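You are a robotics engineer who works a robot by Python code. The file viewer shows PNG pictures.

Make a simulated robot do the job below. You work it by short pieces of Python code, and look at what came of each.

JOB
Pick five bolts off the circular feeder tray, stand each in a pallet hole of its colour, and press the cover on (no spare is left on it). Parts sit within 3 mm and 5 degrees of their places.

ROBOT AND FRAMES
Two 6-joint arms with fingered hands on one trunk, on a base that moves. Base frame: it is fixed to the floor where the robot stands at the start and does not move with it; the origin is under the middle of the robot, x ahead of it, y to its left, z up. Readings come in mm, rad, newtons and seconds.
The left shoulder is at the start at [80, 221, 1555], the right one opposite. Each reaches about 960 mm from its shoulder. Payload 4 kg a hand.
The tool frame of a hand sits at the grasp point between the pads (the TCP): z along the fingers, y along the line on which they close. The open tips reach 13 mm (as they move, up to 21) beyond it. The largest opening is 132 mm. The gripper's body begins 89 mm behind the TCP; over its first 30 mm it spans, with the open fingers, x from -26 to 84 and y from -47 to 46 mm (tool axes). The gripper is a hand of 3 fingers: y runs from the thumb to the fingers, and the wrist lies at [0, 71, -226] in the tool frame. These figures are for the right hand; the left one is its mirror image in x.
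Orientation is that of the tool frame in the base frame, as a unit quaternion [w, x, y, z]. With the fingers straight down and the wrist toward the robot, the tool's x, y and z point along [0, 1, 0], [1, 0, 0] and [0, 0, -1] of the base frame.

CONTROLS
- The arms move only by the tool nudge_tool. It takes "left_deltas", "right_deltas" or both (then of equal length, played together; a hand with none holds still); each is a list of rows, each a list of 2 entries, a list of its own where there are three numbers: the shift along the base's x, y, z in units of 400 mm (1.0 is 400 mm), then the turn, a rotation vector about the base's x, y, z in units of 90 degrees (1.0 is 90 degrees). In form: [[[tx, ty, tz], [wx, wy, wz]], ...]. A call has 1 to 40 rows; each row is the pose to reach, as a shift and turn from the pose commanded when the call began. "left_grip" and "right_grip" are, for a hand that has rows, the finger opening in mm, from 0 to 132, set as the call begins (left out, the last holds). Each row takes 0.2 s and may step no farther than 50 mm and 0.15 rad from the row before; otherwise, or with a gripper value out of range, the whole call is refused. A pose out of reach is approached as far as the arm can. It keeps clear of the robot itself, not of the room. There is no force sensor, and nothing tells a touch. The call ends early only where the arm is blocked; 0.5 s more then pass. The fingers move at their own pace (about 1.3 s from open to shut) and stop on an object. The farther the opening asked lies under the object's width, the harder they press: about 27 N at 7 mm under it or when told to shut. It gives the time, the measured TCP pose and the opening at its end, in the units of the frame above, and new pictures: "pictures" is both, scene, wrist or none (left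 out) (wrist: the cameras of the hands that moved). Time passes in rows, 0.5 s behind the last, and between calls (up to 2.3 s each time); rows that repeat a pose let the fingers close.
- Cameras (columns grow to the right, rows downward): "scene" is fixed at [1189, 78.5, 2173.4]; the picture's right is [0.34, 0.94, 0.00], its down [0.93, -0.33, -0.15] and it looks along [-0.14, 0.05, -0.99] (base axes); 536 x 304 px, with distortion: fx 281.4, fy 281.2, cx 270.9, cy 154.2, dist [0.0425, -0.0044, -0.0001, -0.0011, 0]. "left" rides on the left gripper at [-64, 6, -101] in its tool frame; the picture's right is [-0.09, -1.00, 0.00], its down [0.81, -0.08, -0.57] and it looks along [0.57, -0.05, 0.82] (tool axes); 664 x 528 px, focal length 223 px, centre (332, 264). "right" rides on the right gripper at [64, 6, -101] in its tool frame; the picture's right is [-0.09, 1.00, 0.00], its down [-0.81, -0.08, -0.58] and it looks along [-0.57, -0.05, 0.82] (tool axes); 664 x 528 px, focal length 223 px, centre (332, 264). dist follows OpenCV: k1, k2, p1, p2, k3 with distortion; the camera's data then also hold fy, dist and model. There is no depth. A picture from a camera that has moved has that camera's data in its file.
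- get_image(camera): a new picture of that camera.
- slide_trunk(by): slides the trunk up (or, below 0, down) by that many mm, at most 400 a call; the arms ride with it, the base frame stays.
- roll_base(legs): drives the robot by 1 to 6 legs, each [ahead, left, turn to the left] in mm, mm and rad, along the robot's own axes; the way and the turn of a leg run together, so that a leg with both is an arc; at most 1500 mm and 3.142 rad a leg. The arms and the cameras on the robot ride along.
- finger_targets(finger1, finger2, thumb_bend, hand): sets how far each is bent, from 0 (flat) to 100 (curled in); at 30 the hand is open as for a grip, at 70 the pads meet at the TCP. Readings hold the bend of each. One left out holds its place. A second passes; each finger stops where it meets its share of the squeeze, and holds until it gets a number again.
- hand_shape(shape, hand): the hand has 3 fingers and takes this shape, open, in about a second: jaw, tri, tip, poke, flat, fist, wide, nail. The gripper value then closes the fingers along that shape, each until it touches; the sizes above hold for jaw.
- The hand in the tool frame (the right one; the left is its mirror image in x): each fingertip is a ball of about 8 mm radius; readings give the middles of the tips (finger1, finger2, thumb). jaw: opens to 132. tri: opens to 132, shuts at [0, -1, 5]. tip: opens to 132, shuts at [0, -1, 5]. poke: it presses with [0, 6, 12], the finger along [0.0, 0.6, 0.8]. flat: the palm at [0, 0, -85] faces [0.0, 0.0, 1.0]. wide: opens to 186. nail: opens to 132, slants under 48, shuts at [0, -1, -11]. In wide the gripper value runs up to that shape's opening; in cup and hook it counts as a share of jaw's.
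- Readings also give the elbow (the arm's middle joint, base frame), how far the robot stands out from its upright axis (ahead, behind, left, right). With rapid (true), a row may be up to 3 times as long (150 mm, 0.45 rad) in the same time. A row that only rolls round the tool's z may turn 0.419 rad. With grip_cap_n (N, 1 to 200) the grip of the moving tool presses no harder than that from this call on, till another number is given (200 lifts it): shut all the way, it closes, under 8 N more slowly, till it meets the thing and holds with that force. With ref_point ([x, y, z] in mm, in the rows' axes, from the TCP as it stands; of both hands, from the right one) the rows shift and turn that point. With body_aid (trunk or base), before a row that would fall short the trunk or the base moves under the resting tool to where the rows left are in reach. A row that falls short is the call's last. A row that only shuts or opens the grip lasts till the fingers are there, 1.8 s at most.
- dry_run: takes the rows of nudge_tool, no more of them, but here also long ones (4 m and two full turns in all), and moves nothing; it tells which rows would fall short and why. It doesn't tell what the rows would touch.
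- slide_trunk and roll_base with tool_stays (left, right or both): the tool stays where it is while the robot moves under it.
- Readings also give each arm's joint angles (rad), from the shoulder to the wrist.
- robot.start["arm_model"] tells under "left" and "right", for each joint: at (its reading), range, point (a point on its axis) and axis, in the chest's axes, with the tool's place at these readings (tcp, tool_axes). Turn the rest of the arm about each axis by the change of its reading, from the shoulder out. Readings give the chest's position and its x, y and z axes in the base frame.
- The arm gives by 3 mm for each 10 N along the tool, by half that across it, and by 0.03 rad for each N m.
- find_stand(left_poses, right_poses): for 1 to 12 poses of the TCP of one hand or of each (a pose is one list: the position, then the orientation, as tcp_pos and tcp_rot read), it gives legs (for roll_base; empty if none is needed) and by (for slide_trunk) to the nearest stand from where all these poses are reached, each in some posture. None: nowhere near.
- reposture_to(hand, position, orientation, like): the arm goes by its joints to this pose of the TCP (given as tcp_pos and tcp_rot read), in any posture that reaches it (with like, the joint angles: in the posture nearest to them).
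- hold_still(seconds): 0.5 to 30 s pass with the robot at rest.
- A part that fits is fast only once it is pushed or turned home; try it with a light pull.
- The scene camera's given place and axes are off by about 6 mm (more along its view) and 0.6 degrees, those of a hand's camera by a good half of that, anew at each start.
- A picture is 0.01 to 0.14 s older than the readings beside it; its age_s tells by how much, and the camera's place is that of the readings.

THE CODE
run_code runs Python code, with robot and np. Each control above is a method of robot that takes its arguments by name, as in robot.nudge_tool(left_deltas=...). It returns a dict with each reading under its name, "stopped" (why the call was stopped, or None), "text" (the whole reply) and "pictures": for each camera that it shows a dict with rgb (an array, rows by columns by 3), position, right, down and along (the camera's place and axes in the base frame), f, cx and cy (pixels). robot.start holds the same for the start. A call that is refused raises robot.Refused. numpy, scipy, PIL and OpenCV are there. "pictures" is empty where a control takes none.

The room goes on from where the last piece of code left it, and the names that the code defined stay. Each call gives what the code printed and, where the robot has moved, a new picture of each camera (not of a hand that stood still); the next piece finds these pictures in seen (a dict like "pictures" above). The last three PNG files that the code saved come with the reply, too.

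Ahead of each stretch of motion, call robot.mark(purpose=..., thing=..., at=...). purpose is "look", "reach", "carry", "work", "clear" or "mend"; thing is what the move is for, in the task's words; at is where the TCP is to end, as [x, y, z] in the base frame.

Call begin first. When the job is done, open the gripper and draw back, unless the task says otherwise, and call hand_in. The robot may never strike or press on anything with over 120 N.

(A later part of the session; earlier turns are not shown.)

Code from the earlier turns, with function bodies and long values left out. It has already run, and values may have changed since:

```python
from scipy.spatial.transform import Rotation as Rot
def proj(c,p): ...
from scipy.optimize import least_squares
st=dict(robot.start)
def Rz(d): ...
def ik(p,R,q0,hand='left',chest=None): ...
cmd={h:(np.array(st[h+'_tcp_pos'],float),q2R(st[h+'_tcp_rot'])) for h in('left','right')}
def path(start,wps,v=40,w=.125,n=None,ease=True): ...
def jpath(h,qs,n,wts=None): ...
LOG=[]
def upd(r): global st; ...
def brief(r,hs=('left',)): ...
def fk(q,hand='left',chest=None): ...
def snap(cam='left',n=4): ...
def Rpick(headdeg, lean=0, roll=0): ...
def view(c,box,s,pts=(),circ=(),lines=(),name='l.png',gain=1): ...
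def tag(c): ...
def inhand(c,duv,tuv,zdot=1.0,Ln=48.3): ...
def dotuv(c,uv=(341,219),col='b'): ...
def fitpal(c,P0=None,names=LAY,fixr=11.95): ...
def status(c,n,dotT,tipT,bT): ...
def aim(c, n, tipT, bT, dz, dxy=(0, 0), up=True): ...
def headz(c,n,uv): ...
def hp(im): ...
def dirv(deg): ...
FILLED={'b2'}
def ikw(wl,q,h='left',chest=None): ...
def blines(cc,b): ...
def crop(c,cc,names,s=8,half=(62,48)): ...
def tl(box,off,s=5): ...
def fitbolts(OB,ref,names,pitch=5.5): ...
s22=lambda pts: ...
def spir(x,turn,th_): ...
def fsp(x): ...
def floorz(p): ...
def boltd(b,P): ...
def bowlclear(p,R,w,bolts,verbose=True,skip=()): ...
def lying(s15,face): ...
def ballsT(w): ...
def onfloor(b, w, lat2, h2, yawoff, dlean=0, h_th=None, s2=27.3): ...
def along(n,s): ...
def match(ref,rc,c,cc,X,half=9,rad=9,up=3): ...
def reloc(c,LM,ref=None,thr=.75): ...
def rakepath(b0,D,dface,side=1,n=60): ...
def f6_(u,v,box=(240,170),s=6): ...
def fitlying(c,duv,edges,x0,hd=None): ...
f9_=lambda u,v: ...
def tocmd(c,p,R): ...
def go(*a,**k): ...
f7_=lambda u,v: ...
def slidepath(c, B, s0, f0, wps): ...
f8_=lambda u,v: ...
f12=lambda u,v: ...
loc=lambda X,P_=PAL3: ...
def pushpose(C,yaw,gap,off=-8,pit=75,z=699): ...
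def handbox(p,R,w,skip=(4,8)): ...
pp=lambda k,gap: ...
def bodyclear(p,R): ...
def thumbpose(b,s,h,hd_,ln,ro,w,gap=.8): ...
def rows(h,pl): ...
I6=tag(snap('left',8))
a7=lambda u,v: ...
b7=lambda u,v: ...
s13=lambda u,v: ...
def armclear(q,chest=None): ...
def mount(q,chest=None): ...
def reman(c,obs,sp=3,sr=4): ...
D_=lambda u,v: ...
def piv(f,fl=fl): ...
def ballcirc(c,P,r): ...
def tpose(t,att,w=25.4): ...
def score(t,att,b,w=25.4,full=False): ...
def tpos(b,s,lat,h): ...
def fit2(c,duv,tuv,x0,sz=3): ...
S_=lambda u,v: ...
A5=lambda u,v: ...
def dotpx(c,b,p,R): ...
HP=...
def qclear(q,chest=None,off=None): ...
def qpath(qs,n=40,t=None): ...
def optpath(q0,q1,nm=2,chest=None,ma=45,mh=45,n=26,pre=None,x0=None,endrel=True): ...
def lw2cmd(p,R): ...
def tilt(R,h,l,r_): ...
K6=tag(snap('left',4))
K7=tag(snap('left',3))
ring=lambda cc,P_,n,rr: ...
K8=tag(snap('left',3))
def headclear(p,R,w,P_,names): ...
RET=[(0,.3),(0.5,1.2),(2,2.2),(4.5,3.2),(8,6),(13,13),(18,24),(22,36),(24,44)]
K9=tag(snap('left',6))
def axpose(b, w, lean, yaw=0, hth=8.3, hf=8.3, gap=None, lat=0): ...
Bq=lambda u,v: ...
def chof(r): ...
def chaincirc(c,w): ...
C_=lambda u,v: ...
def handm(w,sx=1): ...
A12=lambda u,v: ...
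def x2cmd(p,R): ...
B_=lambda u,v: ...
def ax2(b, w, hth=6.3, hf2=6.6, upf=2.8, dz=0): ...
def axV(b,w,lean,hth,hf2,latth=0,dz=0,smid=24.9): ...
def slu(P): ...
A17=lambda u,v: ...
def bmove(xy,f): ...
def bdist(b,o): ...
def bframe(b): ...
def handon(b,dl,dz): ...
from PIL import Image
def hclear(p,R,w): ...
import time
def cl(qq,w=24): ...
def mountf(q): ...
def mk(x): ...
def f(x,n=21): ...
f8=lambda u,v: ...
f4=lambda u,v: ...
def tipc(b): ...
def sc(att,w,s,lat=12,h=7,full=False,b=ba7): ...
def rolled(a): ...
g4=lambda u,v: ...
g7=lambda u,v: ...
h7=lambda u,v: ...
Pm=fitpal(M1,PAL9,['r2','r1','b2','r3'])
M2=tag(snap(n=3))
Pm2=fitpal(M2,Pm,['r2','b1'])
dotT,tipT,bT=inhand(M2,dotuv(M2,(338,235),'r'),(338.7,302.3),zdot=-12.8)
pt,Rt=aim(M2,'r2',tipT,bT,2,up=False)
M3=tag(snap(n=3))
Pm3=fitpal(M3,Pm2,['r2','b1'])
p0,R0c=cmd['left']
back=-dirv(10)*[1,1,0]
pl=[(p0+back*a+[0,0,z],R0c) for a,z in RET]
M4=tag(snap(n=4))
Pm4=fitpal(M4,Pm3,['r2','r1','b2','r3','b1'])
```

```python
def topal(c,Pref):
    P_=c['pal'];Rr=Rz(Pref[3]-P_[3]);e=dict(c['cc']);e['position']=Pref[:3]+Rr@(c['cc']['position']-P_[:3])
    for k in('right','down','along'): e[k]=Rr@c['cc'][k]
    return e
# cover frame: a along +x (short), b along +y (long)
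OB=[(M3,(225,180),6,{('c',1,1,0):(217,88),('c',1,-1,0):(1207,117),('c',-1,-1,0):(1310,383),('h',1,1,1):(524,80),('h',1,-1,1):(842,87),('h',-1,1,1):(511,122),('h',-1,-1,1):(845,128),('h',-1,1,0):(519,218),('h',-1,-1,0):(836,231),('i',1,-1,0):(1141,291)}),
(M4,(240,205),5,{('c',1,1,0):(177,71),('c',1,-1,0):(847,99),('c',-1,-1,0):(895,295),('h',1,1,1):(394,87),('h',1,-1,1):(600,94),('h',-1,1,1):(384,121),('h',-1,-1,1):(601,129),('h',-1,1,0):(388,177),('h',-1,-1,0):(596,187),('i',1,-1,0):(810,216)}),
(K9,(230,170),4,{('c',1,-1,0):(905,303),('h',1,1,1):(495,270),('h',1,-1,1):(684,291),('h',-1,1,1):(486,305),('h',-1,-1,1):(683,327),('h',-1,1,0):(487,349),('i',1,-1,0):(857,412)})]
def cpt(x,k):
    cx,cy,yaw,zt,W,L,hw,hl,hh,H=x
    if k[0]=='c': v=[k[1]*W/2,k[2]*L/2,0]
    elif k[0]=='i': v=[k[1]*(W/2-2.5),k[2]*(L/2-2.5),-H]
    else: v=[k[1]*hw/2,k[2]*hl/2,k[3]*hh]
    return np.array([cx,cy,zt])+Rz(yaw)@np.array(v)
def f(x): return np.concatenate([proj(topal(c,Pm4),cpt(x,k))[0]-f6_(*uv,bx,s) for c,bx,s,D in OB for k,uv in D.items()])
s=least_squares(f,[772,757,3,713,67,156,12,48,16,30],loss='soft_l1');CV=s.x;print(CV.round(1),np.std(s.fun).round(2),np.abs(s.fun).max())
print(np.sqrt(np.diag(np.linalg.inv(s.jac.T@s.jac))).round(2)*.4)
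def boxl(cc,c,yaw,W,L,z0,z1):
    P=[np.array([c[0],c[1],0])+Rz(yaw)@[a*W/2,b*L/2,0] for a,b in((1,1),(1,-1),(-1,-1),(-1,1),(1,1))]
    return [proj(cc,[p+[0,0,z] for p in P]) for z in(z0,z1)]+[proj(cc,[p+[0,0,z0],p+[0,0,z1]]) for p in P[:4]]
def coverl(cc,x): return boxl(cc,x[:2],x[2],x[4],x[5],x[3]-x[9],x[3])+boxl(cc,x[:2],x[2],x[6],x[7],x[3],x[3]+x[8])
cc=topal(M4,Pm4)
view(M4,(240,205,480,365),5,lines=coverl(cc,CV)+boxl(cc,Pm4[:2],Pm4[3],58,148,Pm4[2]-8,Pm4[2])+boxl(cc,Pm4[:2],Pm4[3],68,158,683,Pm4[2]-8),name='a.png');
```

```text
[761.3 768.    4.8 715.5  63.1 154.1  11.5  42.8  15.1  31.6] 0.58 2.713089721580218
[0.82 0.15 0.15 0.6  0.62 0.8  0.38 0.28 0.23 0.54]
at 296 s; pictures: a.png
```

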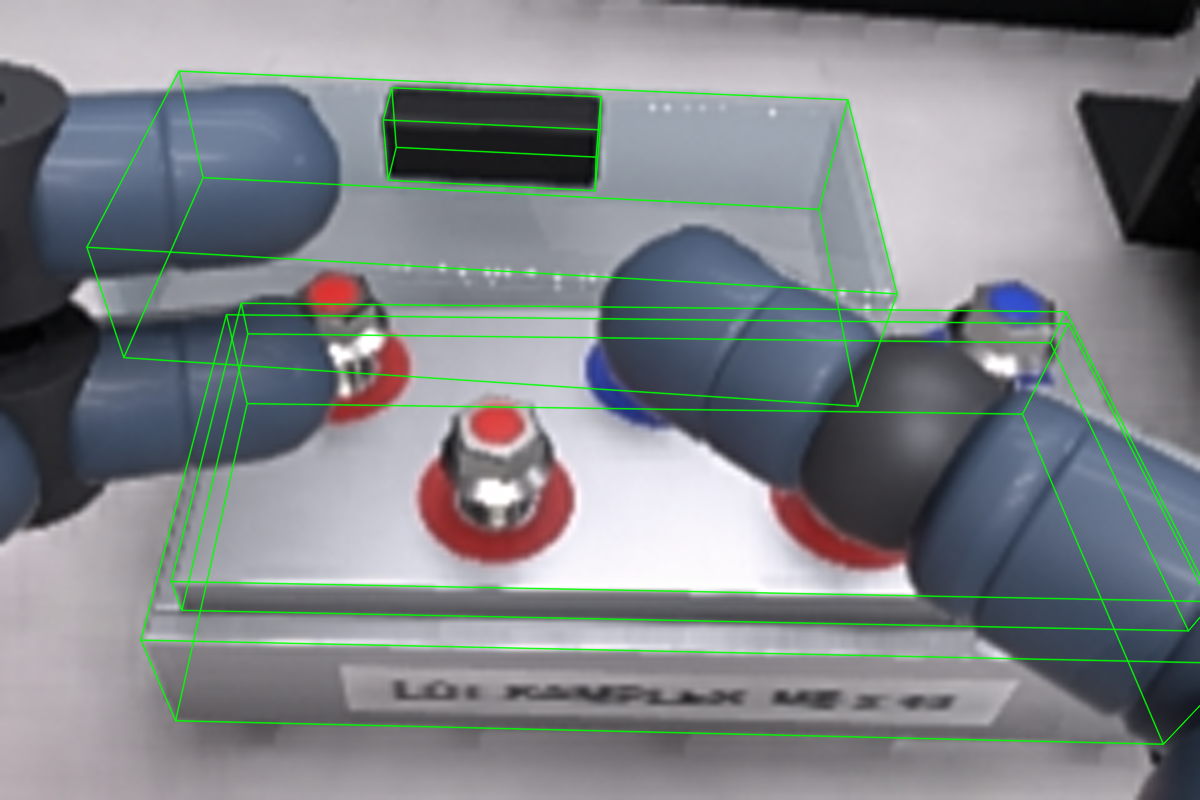

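```python
print(HP.min(0),HP.max(0),len(HP))
q=np.array(st['left_joint angles']);pf,Rf,_=fk(q);FKO=M4['pw']-pf;print(FKO,cmd['left'][0]-M4['pw'])
hdC=90+CV[2];RG=Rpick(hdC,0,0);pG=np.array([CV[0],CV[1],CV[3]+14])
qG,e=ik(pG-FKO,RG,[1.29,.51,0,1.2,.49,-1.2,2.34]);print(qG.round(2),e)
qGh,e=ik(pG+[0,0,36]-FKO,RG,qG);print(qGh.round(2),e)
RS=Rpick(90+Pm4[3],0,0);pS=np.array([Pm4[0],Pm4[1],Pm4[2]-8+31.6+14])
qS,e=ik(pS-FKO,RS,qG);print(qS.round(2),e)
qSh,e=ik(pS+[0,0,36]-FKO,RS,qG);print(qSh.round(2),e)
for qq in(qG,qGh,qS,qSh): print(qclear(qq)[:4])
t0=time.time();QV,xV=optpath(q,qGh,nm=2);print(time.time()-t0)
for qq in qpath(QV,15):
    a,ia,h,ih,p,R=qclear(qq);print(qq.round(2),p.round(0),R[:,2].round(2),round(a),ia,round(h),ih)
```

```text
[ -84  -70 -119] [36 62 -3] 30
[ 3.98 -0.56 -1.97] [ 1.39  0.04 -0.1 ]
[ 1.31  0.47  0.    1.27  0.45 -1.2   2.41] 3.679285173120443e-13
[ 1.31  0.49  0.    1.35  0.43 -1.29  2.45] 6.846048288619428e-13
[ 1.34  0.27  0.    1.65  0.4  -1.35  2.53] 9.303718525963926e-13
[ 1.34  0.3   0.    1.72  0.4  -1.44  2.56] 4.835300800420362e-13
(np.float64(61.04306071075946), np.int64(0), np.float64(0.507043174276987), np.int64(17))
(np.float64(69.06372417301445), np.int64(0), np.float64(36.507043174277214), np.int64(17))
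(np.float64(61.97521125040717), np.int64(10), np.float64(39.56760491647026), np.int64(8))
(np.float64(79.72480084179574), np.int64(10), np.float64(71.08033508376559), np.int64(10))
23.06749987602234
[ 1.79  0.13  0.    1.38  1.37 -1.75 -0.09] [664. 755. 782.] [ 0.97  0.18 -0.15] 70 4 30 8
[ 1.76  0.13  0.    1.45  1.34 -1.69  0.12] [676. 767. 789.] [ 0.94  0.23 -0.25] 92 4 38 8
[ 1.72  0.15  0.    1.5   1.31 -1.63  0.31] [686. 778. 796.] [ 0.9   0.27 -0.35] 107 7 47 8
[ 1.69  0.16  0.    1.55  1.27 -1.58  0.51] [695. 786. 801.] [ 0.84  0.3  -0.44] 102 10 55 8
[ 1.65  0.18  0.    1.57  1.23 -1.53  0.7 ] [703. 790. 801.] [ 0.78  0.31 -0.54] 95 10 58 8
[ 1.62  0.2   0.    1.58  1.17 -1.49  0.89] [710. 791. 794.] [ 0.71  0.31 -0.63] 89 10 55 8
[ 1.58  0.22  0.    1.57  1.11 -1.44  1.07] [718. 793. 788.] [ 0.63  0.3  -0.71] 85 10 53 8
[ 1.54  0.25  0.    1.57  1.03 -1.39  1.26] [725. 795. 785.] [ 0.55  0.29 -0.78] 85 10 54 8
[ 1.5   0.28  0.    1.56  0.94 -1.36  1.43] [733. 797. 784.] [ 0.46  0.28 -0.84] 88 10 55 8
[ 1.46  0.32  0.    1.55  0.86 -1.33  1.61] [740. 796. 784.] [ 0.38  0.26 -0.89] 93 10 53 17
[ 1.43  0.35  0.    1.53  0.78 -1.32  1.78] [745. 792. 784.] [ 0.3   0.22 -0.93] 97 10 53 17
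[ 1.4   0.38  0.    1.5   0.69 -1.31  1.95] [750. 787. 781.] [ 0.22  0.17 -0.96] 95 0 50 17
[ 1.37  0.42  0.    1.46  0.61 -1.3   2.12] [754. 781. 776.] [ 0.15  0.12 -0.98] 86 0 46 17
[ 1.34  0.45  0.    1.41  0.52 -1.29  2.29] [758. 774. 770.] [ 0.07  0.06 -1.  ] 78 0 41 17
[ 1.31  0.49  0.    1.35  0.43 -1.29  2.45] [761. 768. 766.] [ 0. -0. -1.] 69 0 37 17
at 296 s; pictures: none, as the robot has not moved
```

```python
robot.mark(purpose='reach',thing='cover',at=[float(x) for x in pG])
r=robot.hand_shape(shape='jaw',hand='left');upd(r);LOG.append(r);brief(r)
N=18
plq,Qc=jpath('left',QV,N)
o0=cmd['left'][0]-pf;dR0=Rot.from_matrix(cmd['left'][1]@Rf.T).as_rotvec()
plV=[(p+o0,Rot.from_rotvec(dR0*(1-(i+1)/N)).as_matrix()@R) for i,(p,R) in enumerate(plq)]
prev=cmd['left'];mx=[0,0]
for p,R in plV:
    mx=[max(mx[0],np.linalg.norm(p-prev[0])),max(mx[1],Rot.from_matrix(R@prev[1].T).magnitude())];prev=(p,R)
print(mx)
if mx[1]<.149:
    r=go(pl=plV,left_grip=24,grip_cap_n=20,pictures='none')
    V1=tag(snap(n=4))
    Image.fromarray(V1['rgb']).resize((1328,1056),Image.LANCZOS).save('a.png')
```

```text
t 297.2 stopped None chest [115.3, 233.6, 1251.0] [110.4, 234.8, -0.544]
left [662.8 756.1 781.7] err [-2.4  1.3 -0.5] rot err deg [0.05 0.21 0.13] w 128.7 q [1.787, 0.126, 0.0, 1.381, 1.368, -1.749, -0.089] tips [[-12.8, 69.2, 5.6], [11.6, 69.8, 6.3], [-0.8, -74.5, 4.0]]
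left step load 0.8431722193759644
[np.float64(15.681788128220749), 0.12241533362032408]
t 301.7 stopped None chest [115.0, 234.9, 1251.1] [110.4, 234.8, -0.544]
left [761.3 769.  763.1] err [-1.3  0.9 -2.2] rot err deg [ 0.09 -0.08 -0.14] w 24.9 q [1.314, 0.482, 0.0, 1.356, 0.44, -1.288, 2.45] tips [[-12.1, 19.8, 5.1], [12.7, 20.2, 4.5], [-0.5, -20.5, 4.0]]
at 302 s; pictures: scene, left, a.png
```

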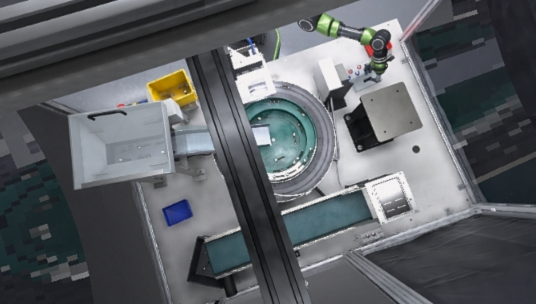

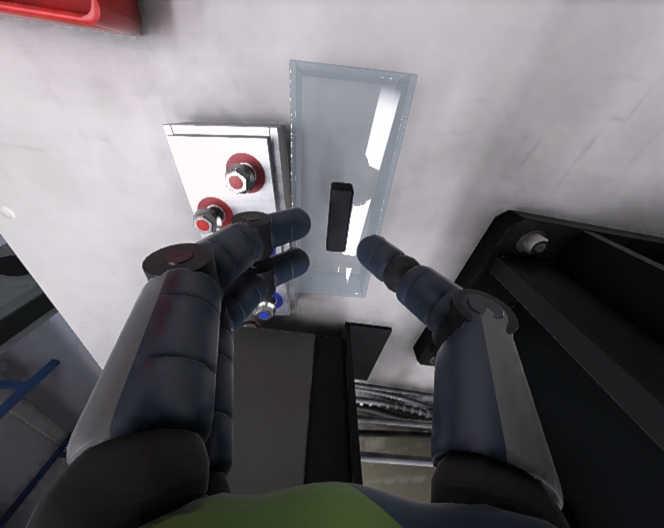

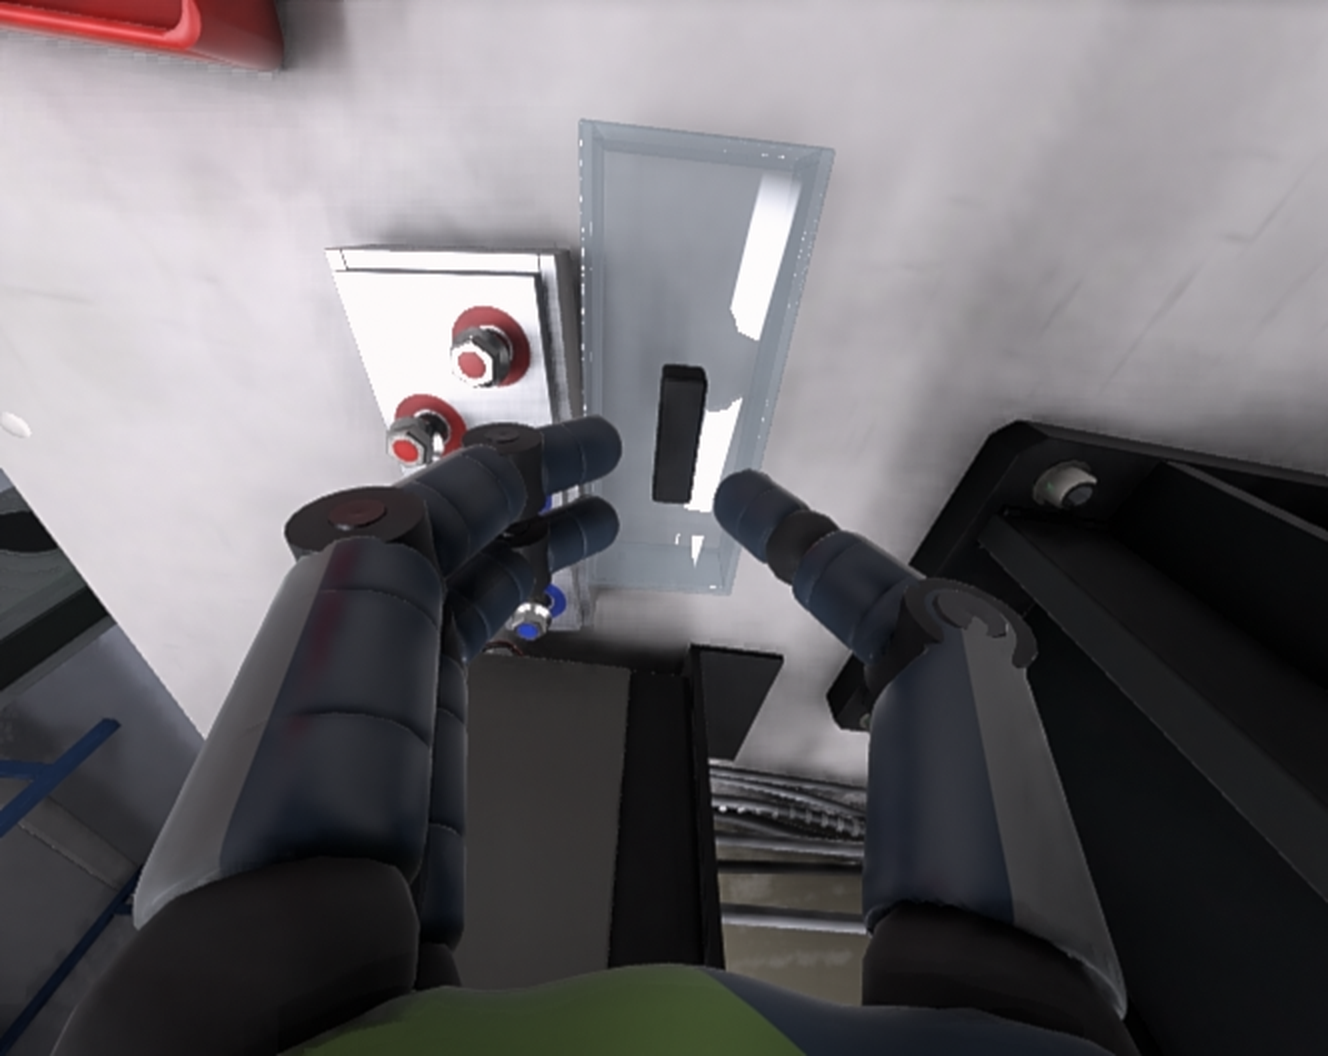

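```python
Pv=fitpal(V1,Pm4,['r3','r2','b1'])
cc=topal(V1,Pm4);print(V1['tcp'],V1['pw'])
view(V1,(150,50,430,200),5,lines=coverl(cc,CV)+boxl(cc,Pm4[:2],Pm4[3],58,148,Pm4[2]-8,Pm4[2])+boxl(cc,Pm4[:2],Pm4[3],68,158,683,Pm4[2]-8),name='a.png')
view(V1,(280,50,430,130),9,name='b.png',gain=.6)
view(V1,(250,170,400,330),7,name='c.png',gain=.9);
```

```text
pallet [697.83 731.62 717.68   8.87  11.95   2.74   2.13] n {'r3': 47, 'r2': 30, 'b1': 24} rms 0.17
[760.59 769.   764.07] [760.38 769.27 763.88]
at 302 s; pictures: a.png, b.png, c.png
```

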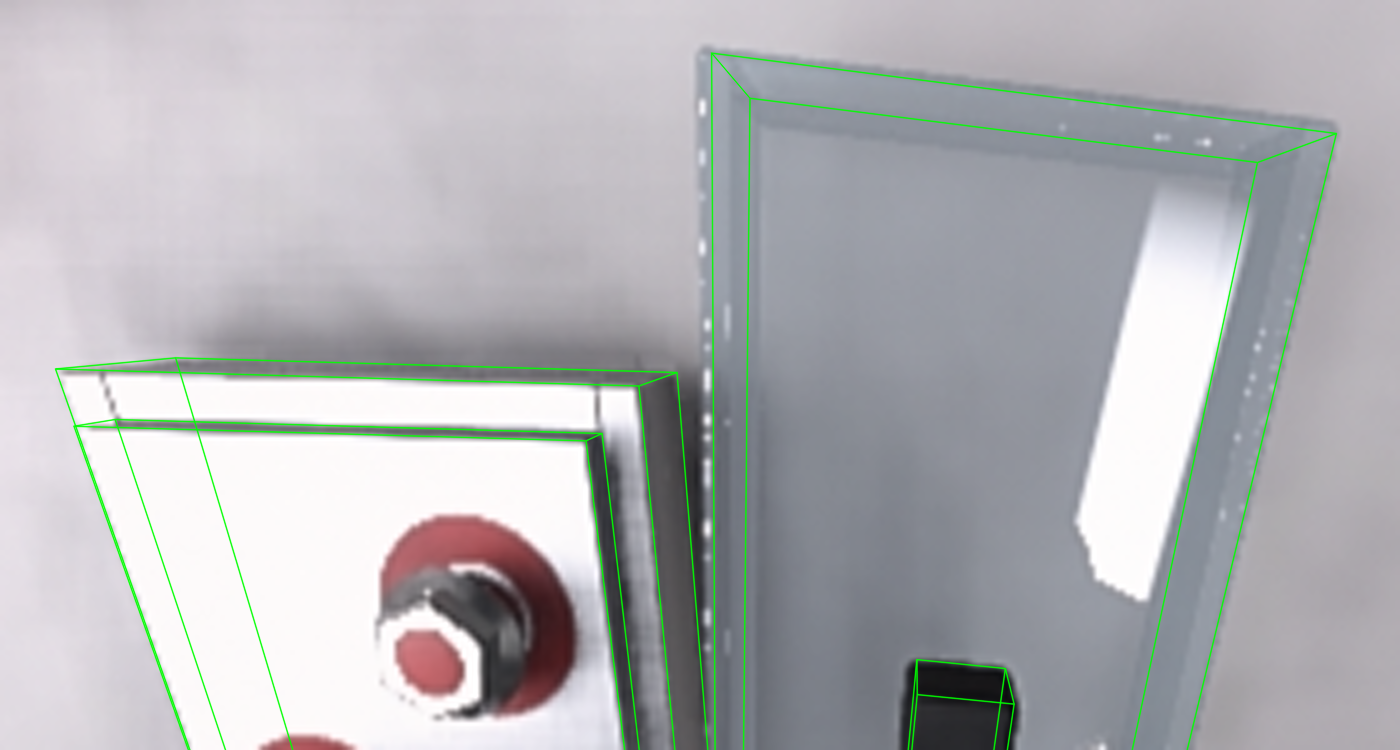

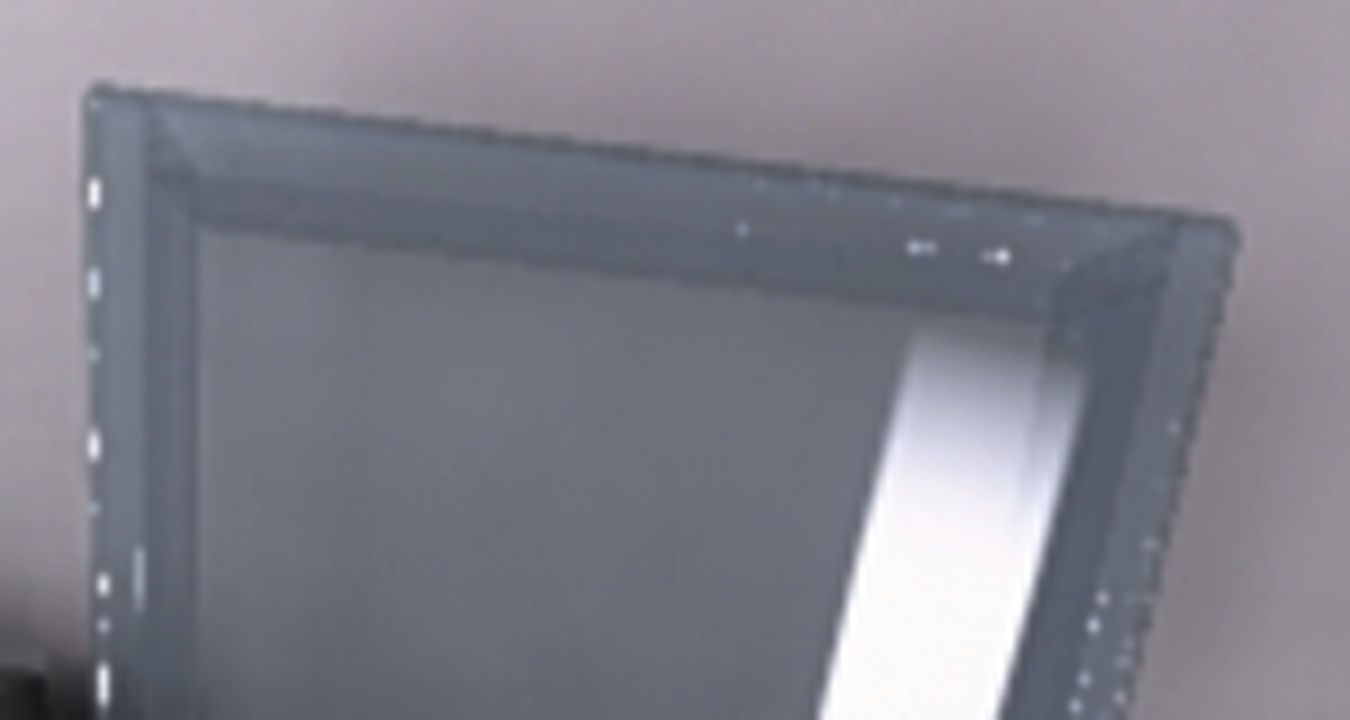

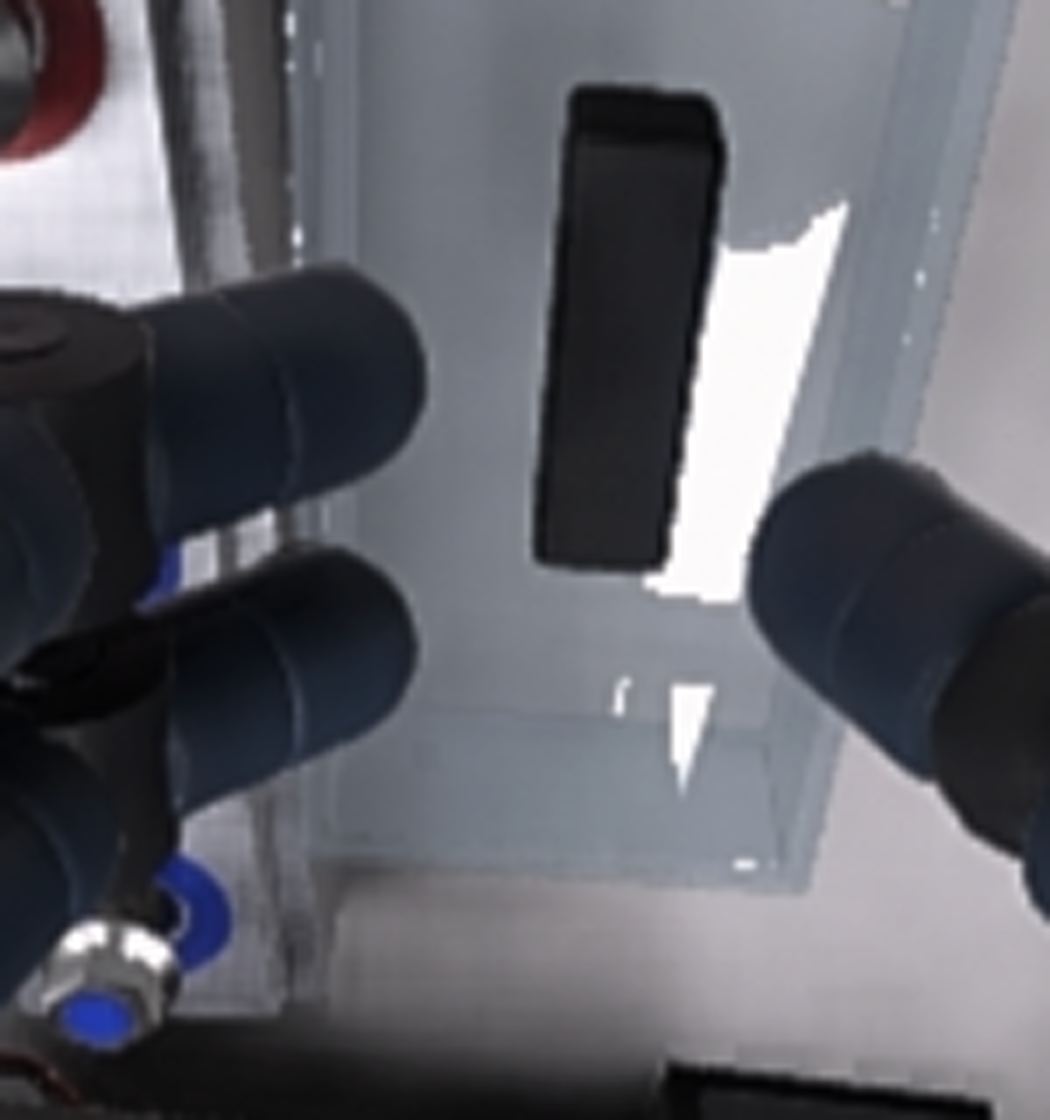

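```python
OB2=OB+[(V1,(280,50),9,{('c',-1,1,0):(86,83),('c',1,1,0):(1242,219),('i',-1,1,0):(202,228),('i',1,1,0):(1040,317)}),
(V1,(250,170),7,{('c',1,-1,0):(808,893),('h',-1,1,0):(570,84),('h',1,1,0):(716,92),('h',-1,1,1):(565,130),('h',1,1,1):(726,143),('h',-1,-1,1):(532,567),('h',1,-1,1):(668,574),('i',1,-1,0):(768,735)})]
def cpt(x,k):
    cx,cy,yaw,zt,W,L,hw,hl,hh,H,t=x
    if k[0]=='c': v=[k[1]*W/2,k[2]*L/2,0]
    elif k[0]=='i': v=[k[1]*(W/2-t),k[2]*(L/2-t),-H]
    else: v=[k[1]*hw/2,k[2]*hl/2,k[3]*hh]
    return np.array([cx,cy,zt])+Rz(yaw)@np.array(v)
def f(x): return np.concatenate([(proj(topal(c,Pv),cpt(x,k))[0]-f6_(*uv,bx,s))*(2 if c is V1 else 1) for c,bx,s,D in OB2 for k,uv in D.items()])
s=least_squares(f,np.r_[CV,2.5]+np.r_[3,3,np.zeros(9)],loss='soft_l1');CV=s.x;print(CV.round(2),np.std(s.fun).round(2),np.abs(s.fun).max())
print((np.sqrt(np.diag(np.linalg.inv(s.jac.T@s.jac)))*.6).round(2))
cc=V1['cc']
view(V1,(150,50,430,330),4,lines=coverl(cc,CV)+boxl(cc,Pv[:2],Pv[3],58,148,Pv[2]-8,Pv[2]),name='a.png')
print('cover in tool',(np.array([CV[0],CV[1],CV[3]])-V1['pw'])@V1['Rw'],np.degrees(Rot.from_matrix(Rpick(90+CV[2])@V1['Rw'].T).as_rotvec()))
```

```text
[764.28 770.95   5.33 716.04  64.36 155.25  13.28  42.82  15.2   31.29   2.83] 0.79 3.515462866596067
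[0.08 0.08 0.07 0.27 0.25 0.23 0.19 0.16 0.3  0.68 0.15]
cover in tool [-1.18 -3.98 47.85] [-0.21  0.03  0.63]
at 302 s; pictures: a.png
```

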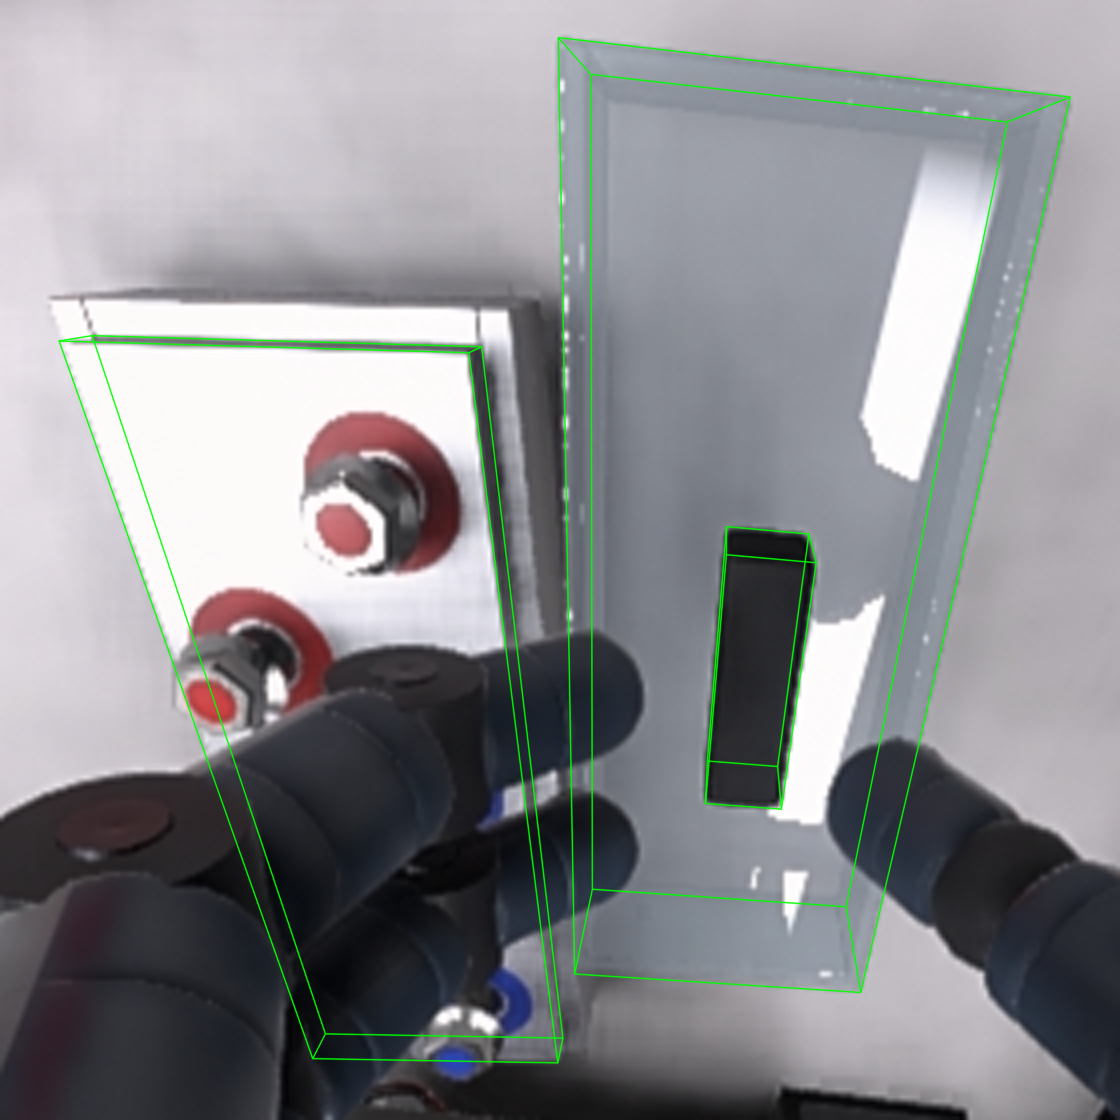

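```python
RG=Rpick(90+CV[2]);pG=np.array([CV[0],CV[1],CV[3]+12.8])-RG@[0,-.3,0]
pl=path((V1['pw'],V1['Rw']),[(pG+[0,0,18],RG),(pG,RG)],n=6)
robot.mark(purpose='reach',thing='cover',at=[float(x) for x in pG])
r=go(pl=[tocmd(V1,p,R) for p,R in pl],pictures='none')
V2=tag(snap(n=4))
Pv2=fitpal(V2,Pv,['r3','r2','b1'])
cc=topal(V2,Pv);print(V2['pw']-Pv2[:3]+Pv[:3],pG)
view(V2,(130,0,480,350),3,lines=coverl(cc,CV)+boxl(cc,Pv[:2],Pv[3],58,148,Pv[2]-8,Pv[2]),name='a.png');
```

```text
t 303.3 stopped None chest [115.1, 235.0, 1251.1] [110.4, 234.8, -0.544]
left [764.4 769.9 729.4] err [-1.8  0.2 -0.9] rot err deg [-0.35  0.02 -0.04] w 24.9 q [1.311, 0.483, 0.0, 1.255, 0.45, -1.201, 2.421] tips [[-12.1, 19.8, 5.1], [12.7, 20.2, 4.5], [-0.5, -20.5, 4.0]]
pallet [699.62 732.81 718.24   8.96  11.95   4.36   2.83] n {'r3': 34, 'r2': 31, 'b1': 35} rms 0.11
[763.09 769.81 729.89] [763.98 770.92 728.84]
at 303 s; pictures: scene, left, a.png
```

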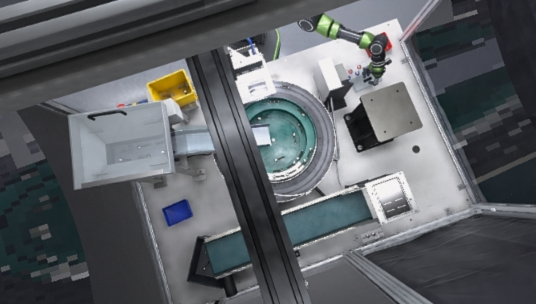

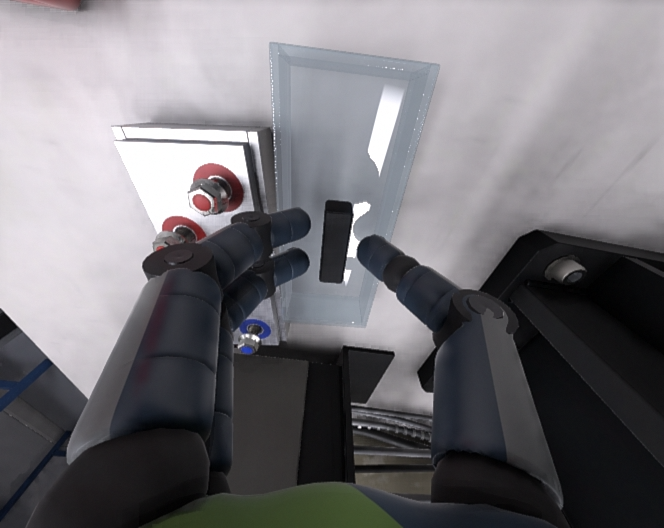

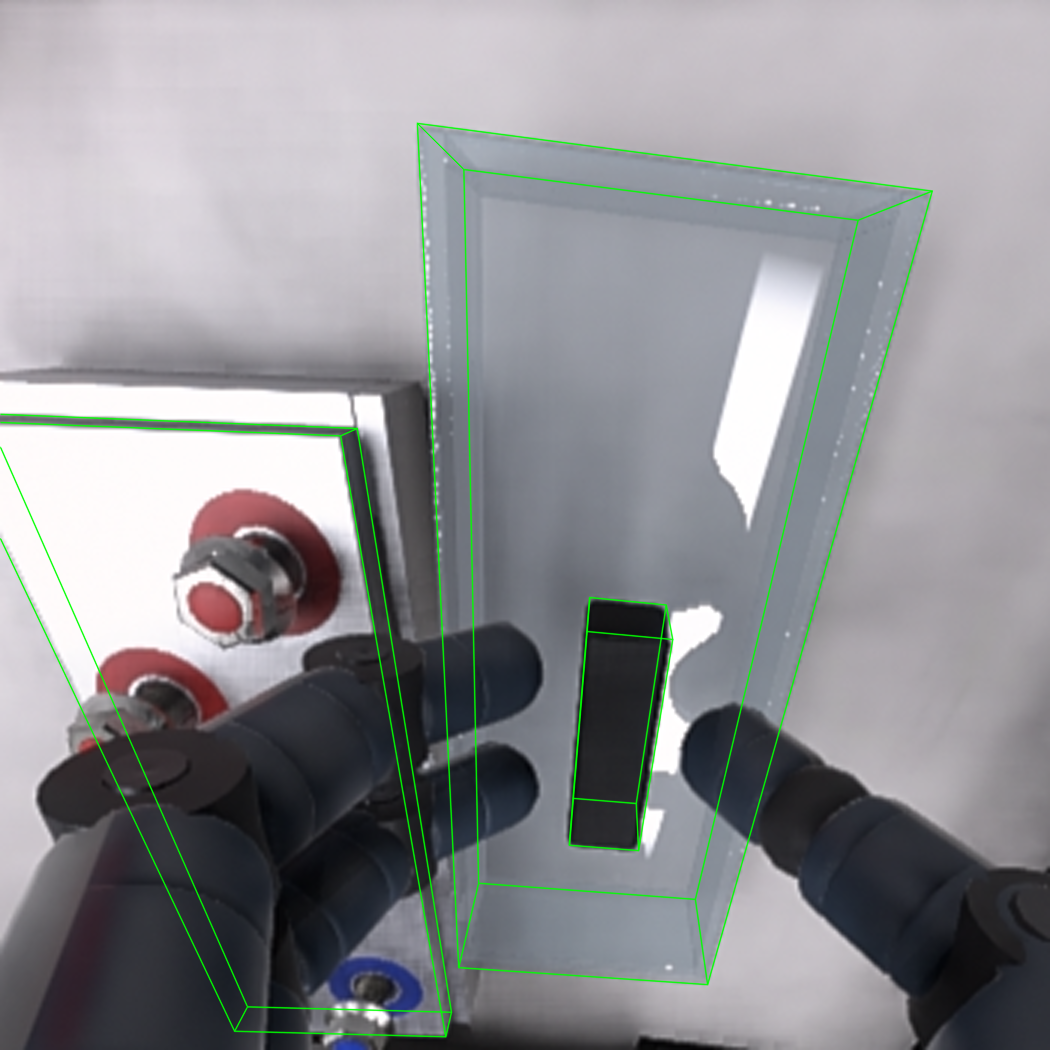

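```python
p0,R0c=cmd['left'];d=np.array([.9,1.0,-.8])
pl=[(p0+d*s,R0c) for s in(.6,.9,.97,1.0)]
r=go(pl=pl,left_grip=0,grip_cap_n=20,pictures='none')
V3=tag(snap(n=4))
Pv3=fitpal(V3,Pv,['r3','r2','b1'])
cc=topal(V3,Pv);print(V3['pw']-Pv3[:3]+Pv[:3],pG)
view(V3,(130,0,480,350),3,lines=coverl(cc,CV),name='a.png');
```

```text
t 304.8 stopped None chest [115.0, 234.8, 1251.1] [110.4, 234.8, -0.544]
left [765.4 771.6 728.6] err [-1.7  0.9 -0.9] rot err deg [-0.35  0.02 -0.04] w 12.6 q [1.311, 0.487, 0.0, 1.244, 0.45, -1.194, 2.417] tips [[-11.9, 11.9, 5.9], [11.9, 11.4, 4.8], [0.3, -12.7, 2.6]]
pallet [698.38 732.87 717.68   8.84  11.95   2.58   1.32] n {'r3': 46, 'r2': 33, 'b1': 26} rms 0.15
[764.09 770.45 727.77] [763.98 770.92 728.84]
at 305 s; pictures: scene, left, a.png
```

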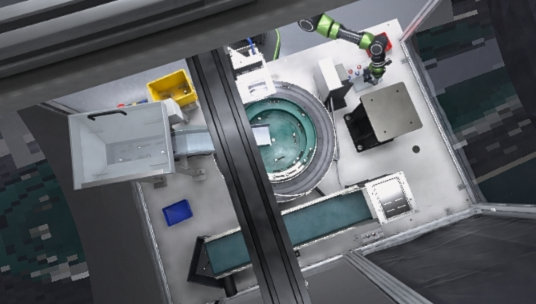

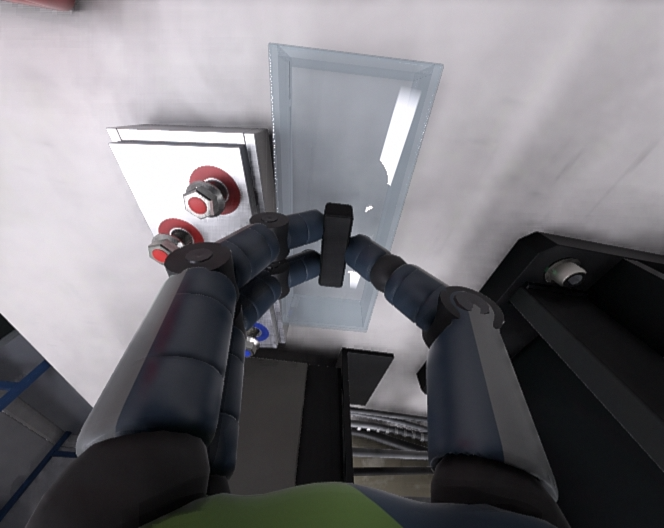

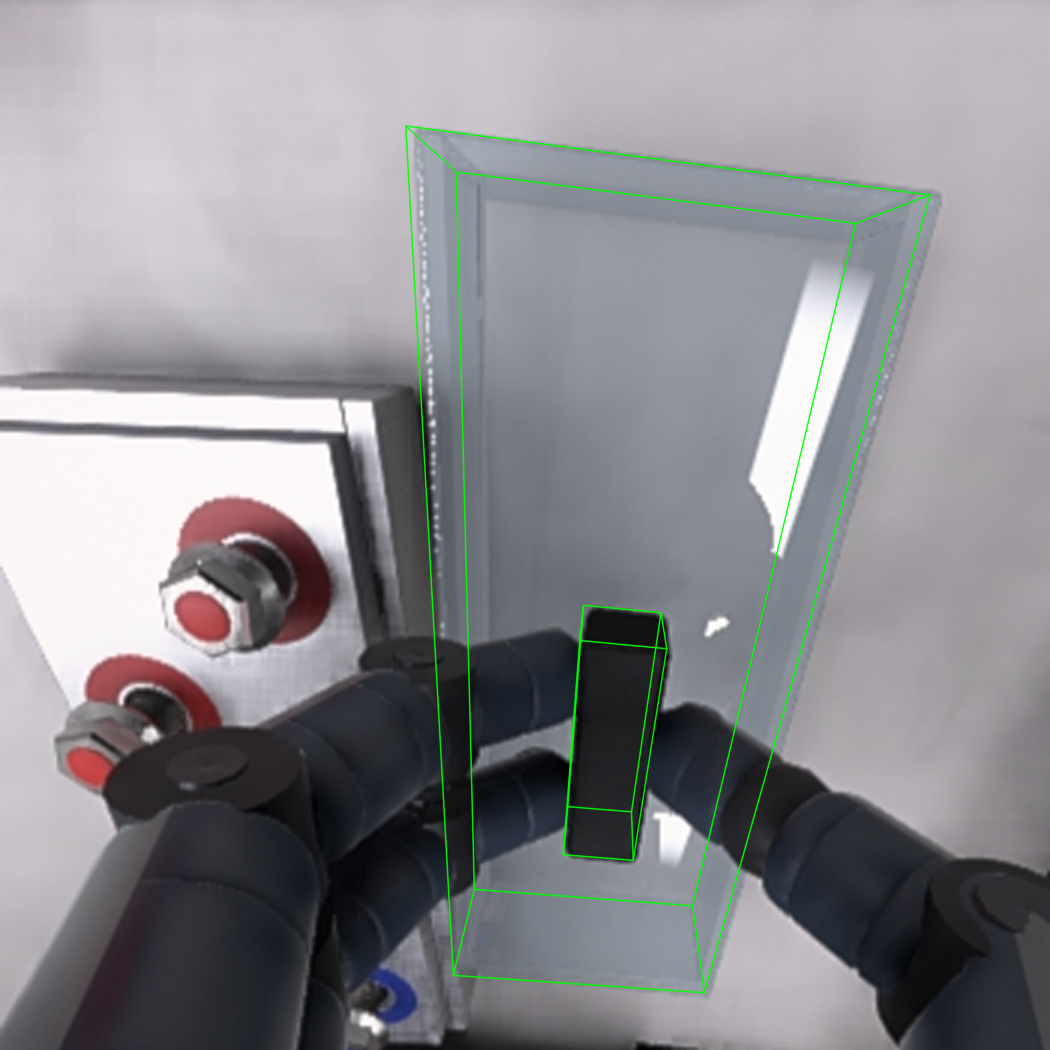

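```python
V3w=dict(pw=V3['pw']-Pv3[:3]+Pv[:3],Rw=V3['Rw'])
RS=Rz(Pv[3]-CV[2])@V3['Rw'];p3=V3w['pw']
pSh=np.array([Pv[0]-.2,Pv[1]-.4,p3[2]+57])
wps=[(p3+[1,0,12],V3['Rw']),(p3+[0,-2,48],V3['Rw']),(p3+[-14,-9,63],Rz(.8)@V3['Rw']),(p3+[-48,-29,65],Rz(2.8)@V3['Rw']),(pSh,RS)]
pl=path((p3,V3['Rw']),wps,v=14)
print(len(pl),np.round([p-p3 for p,R in pl]))
robot.mark(purpose='carry',thing='cover',at=[float(Pv[0]),float(Pv[1]),float(p3[2]+25)])
r=go(pl=[tocmd(V3w,p,R) for p,R in pl],pictures='none')
V4=tag(snap(n=4))
Image.fromarray(V4['rgb']).resize((1328,1056),Image.LANCZOS).save('a.png')
```

```text
12 [[  1.   0.   5.]
 [  1.  -0.  15.]
 [  1.  -0.  29.]
 [  0.  -1.  42.]
 [ -2.  -3.  53.]
 [-12.  -8.  62.]
 [-22. -13.  64.]
 [-33. -20.  65.]
 [-45. -27.  65.]
 [-56. -33.  63.]
 [-63. -37.  59.]
 [-66. -39.  57.]]
t 307.6 stopped None chest [114.8, 234.8, 1251.1] [110.4, 234.8, -0.544]
left [698.6 733.1 786. ] err [-2.   1.6 -0.5] rot err deg [ 0.14 -0.11 -0.17] w 12.4 q [1.34, 0.302, 0.0, 1.698, 0.405, -1.421, 2.555] tips [[-11.9, 11.9, 5.9], [11.9, 11.4, 4.8], [0.3, -12.7, 2.6]]
at 308 s; pictures: scene, left, a.png
```

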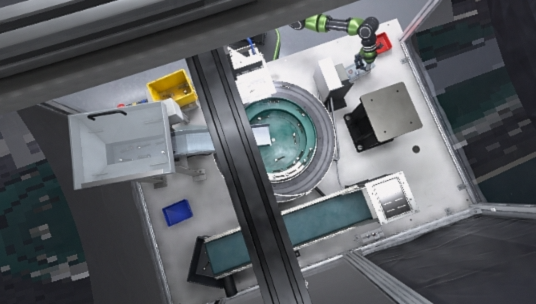

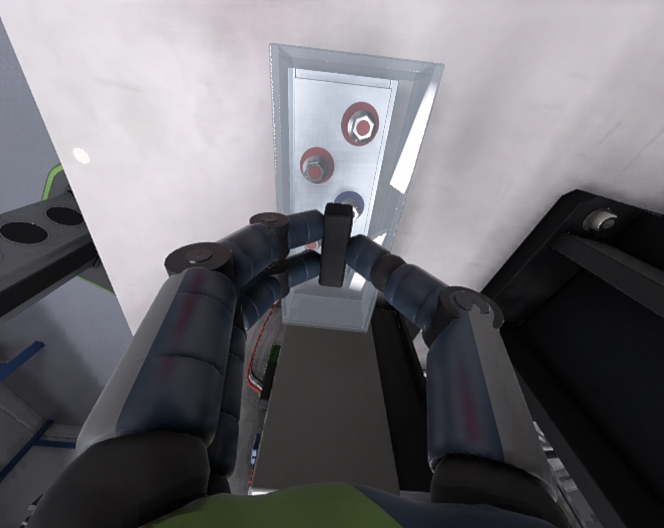

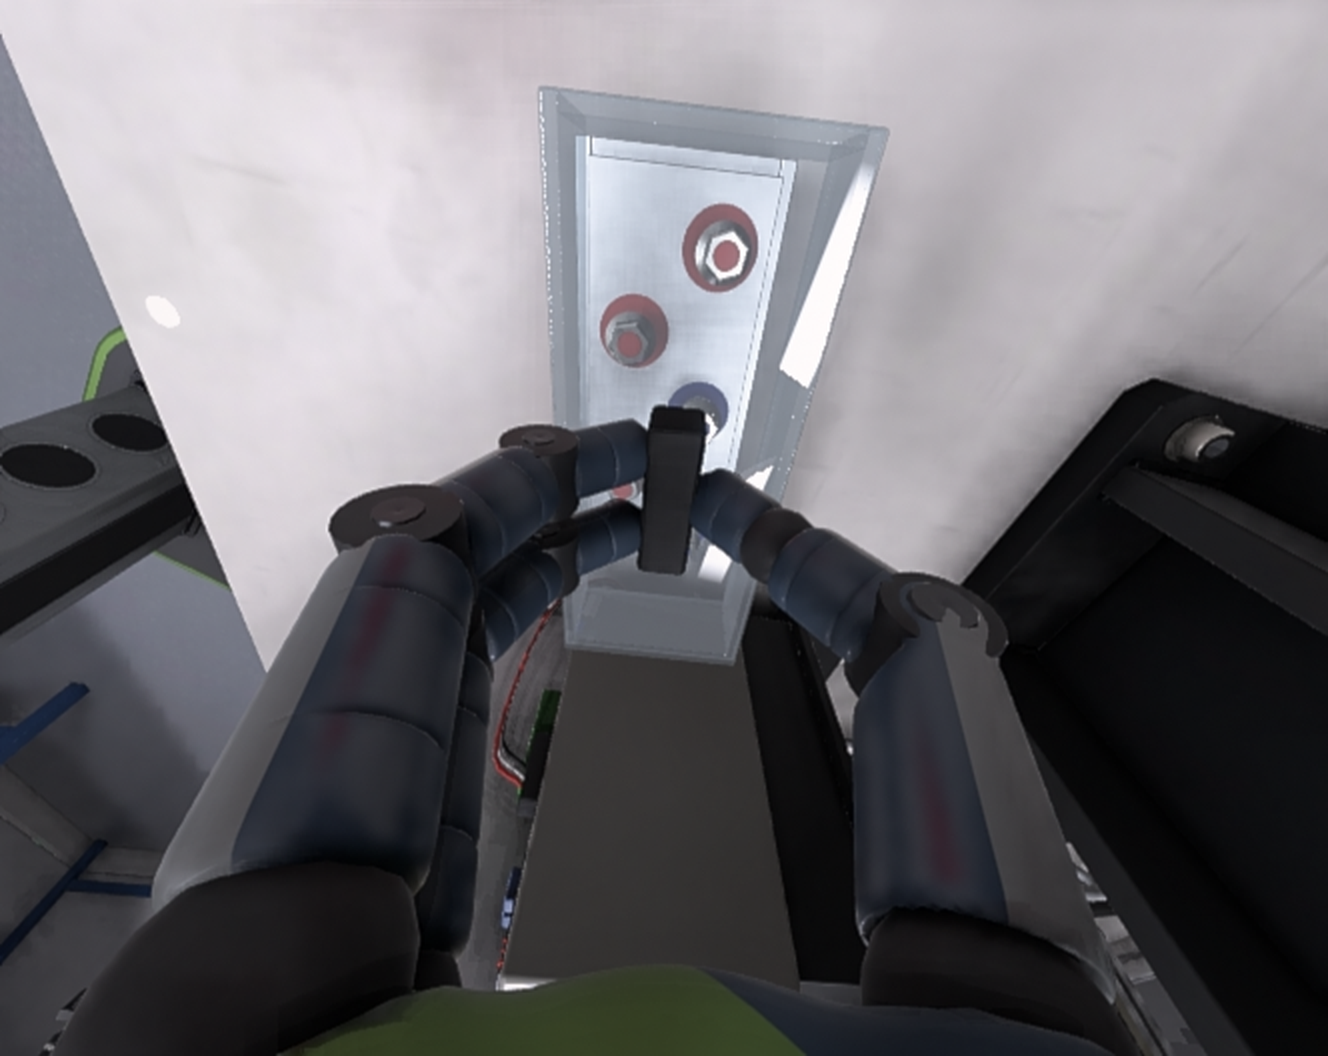

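```python
V4=tag(snap(n=8))
def enh(c,box,s,lo,hi,lines=(),pts=(),name=None):
    e=dict(c);e['rgb']=np.clip((c['rgb'].astype(float)-lo)/(hi-lo)*255,0,255).astype(np.uint8);return view(e,box,s,lines=lines,pts=pts,name=name)
enh(V4,(260,35,450,125),7,110,255,name='a.png')
enh(V2,(260,35,450,125),7,110,230,name='b.png')
a=enh(V4,(270,190,400,340),5,20,190);b=enh(V2,(270,190,400,340),5,20,190);Image.fromarray(np.hstack([a,b])).save('c.png')
```

```text
at 308 s; pictures: a.png, b.png, c.png
```

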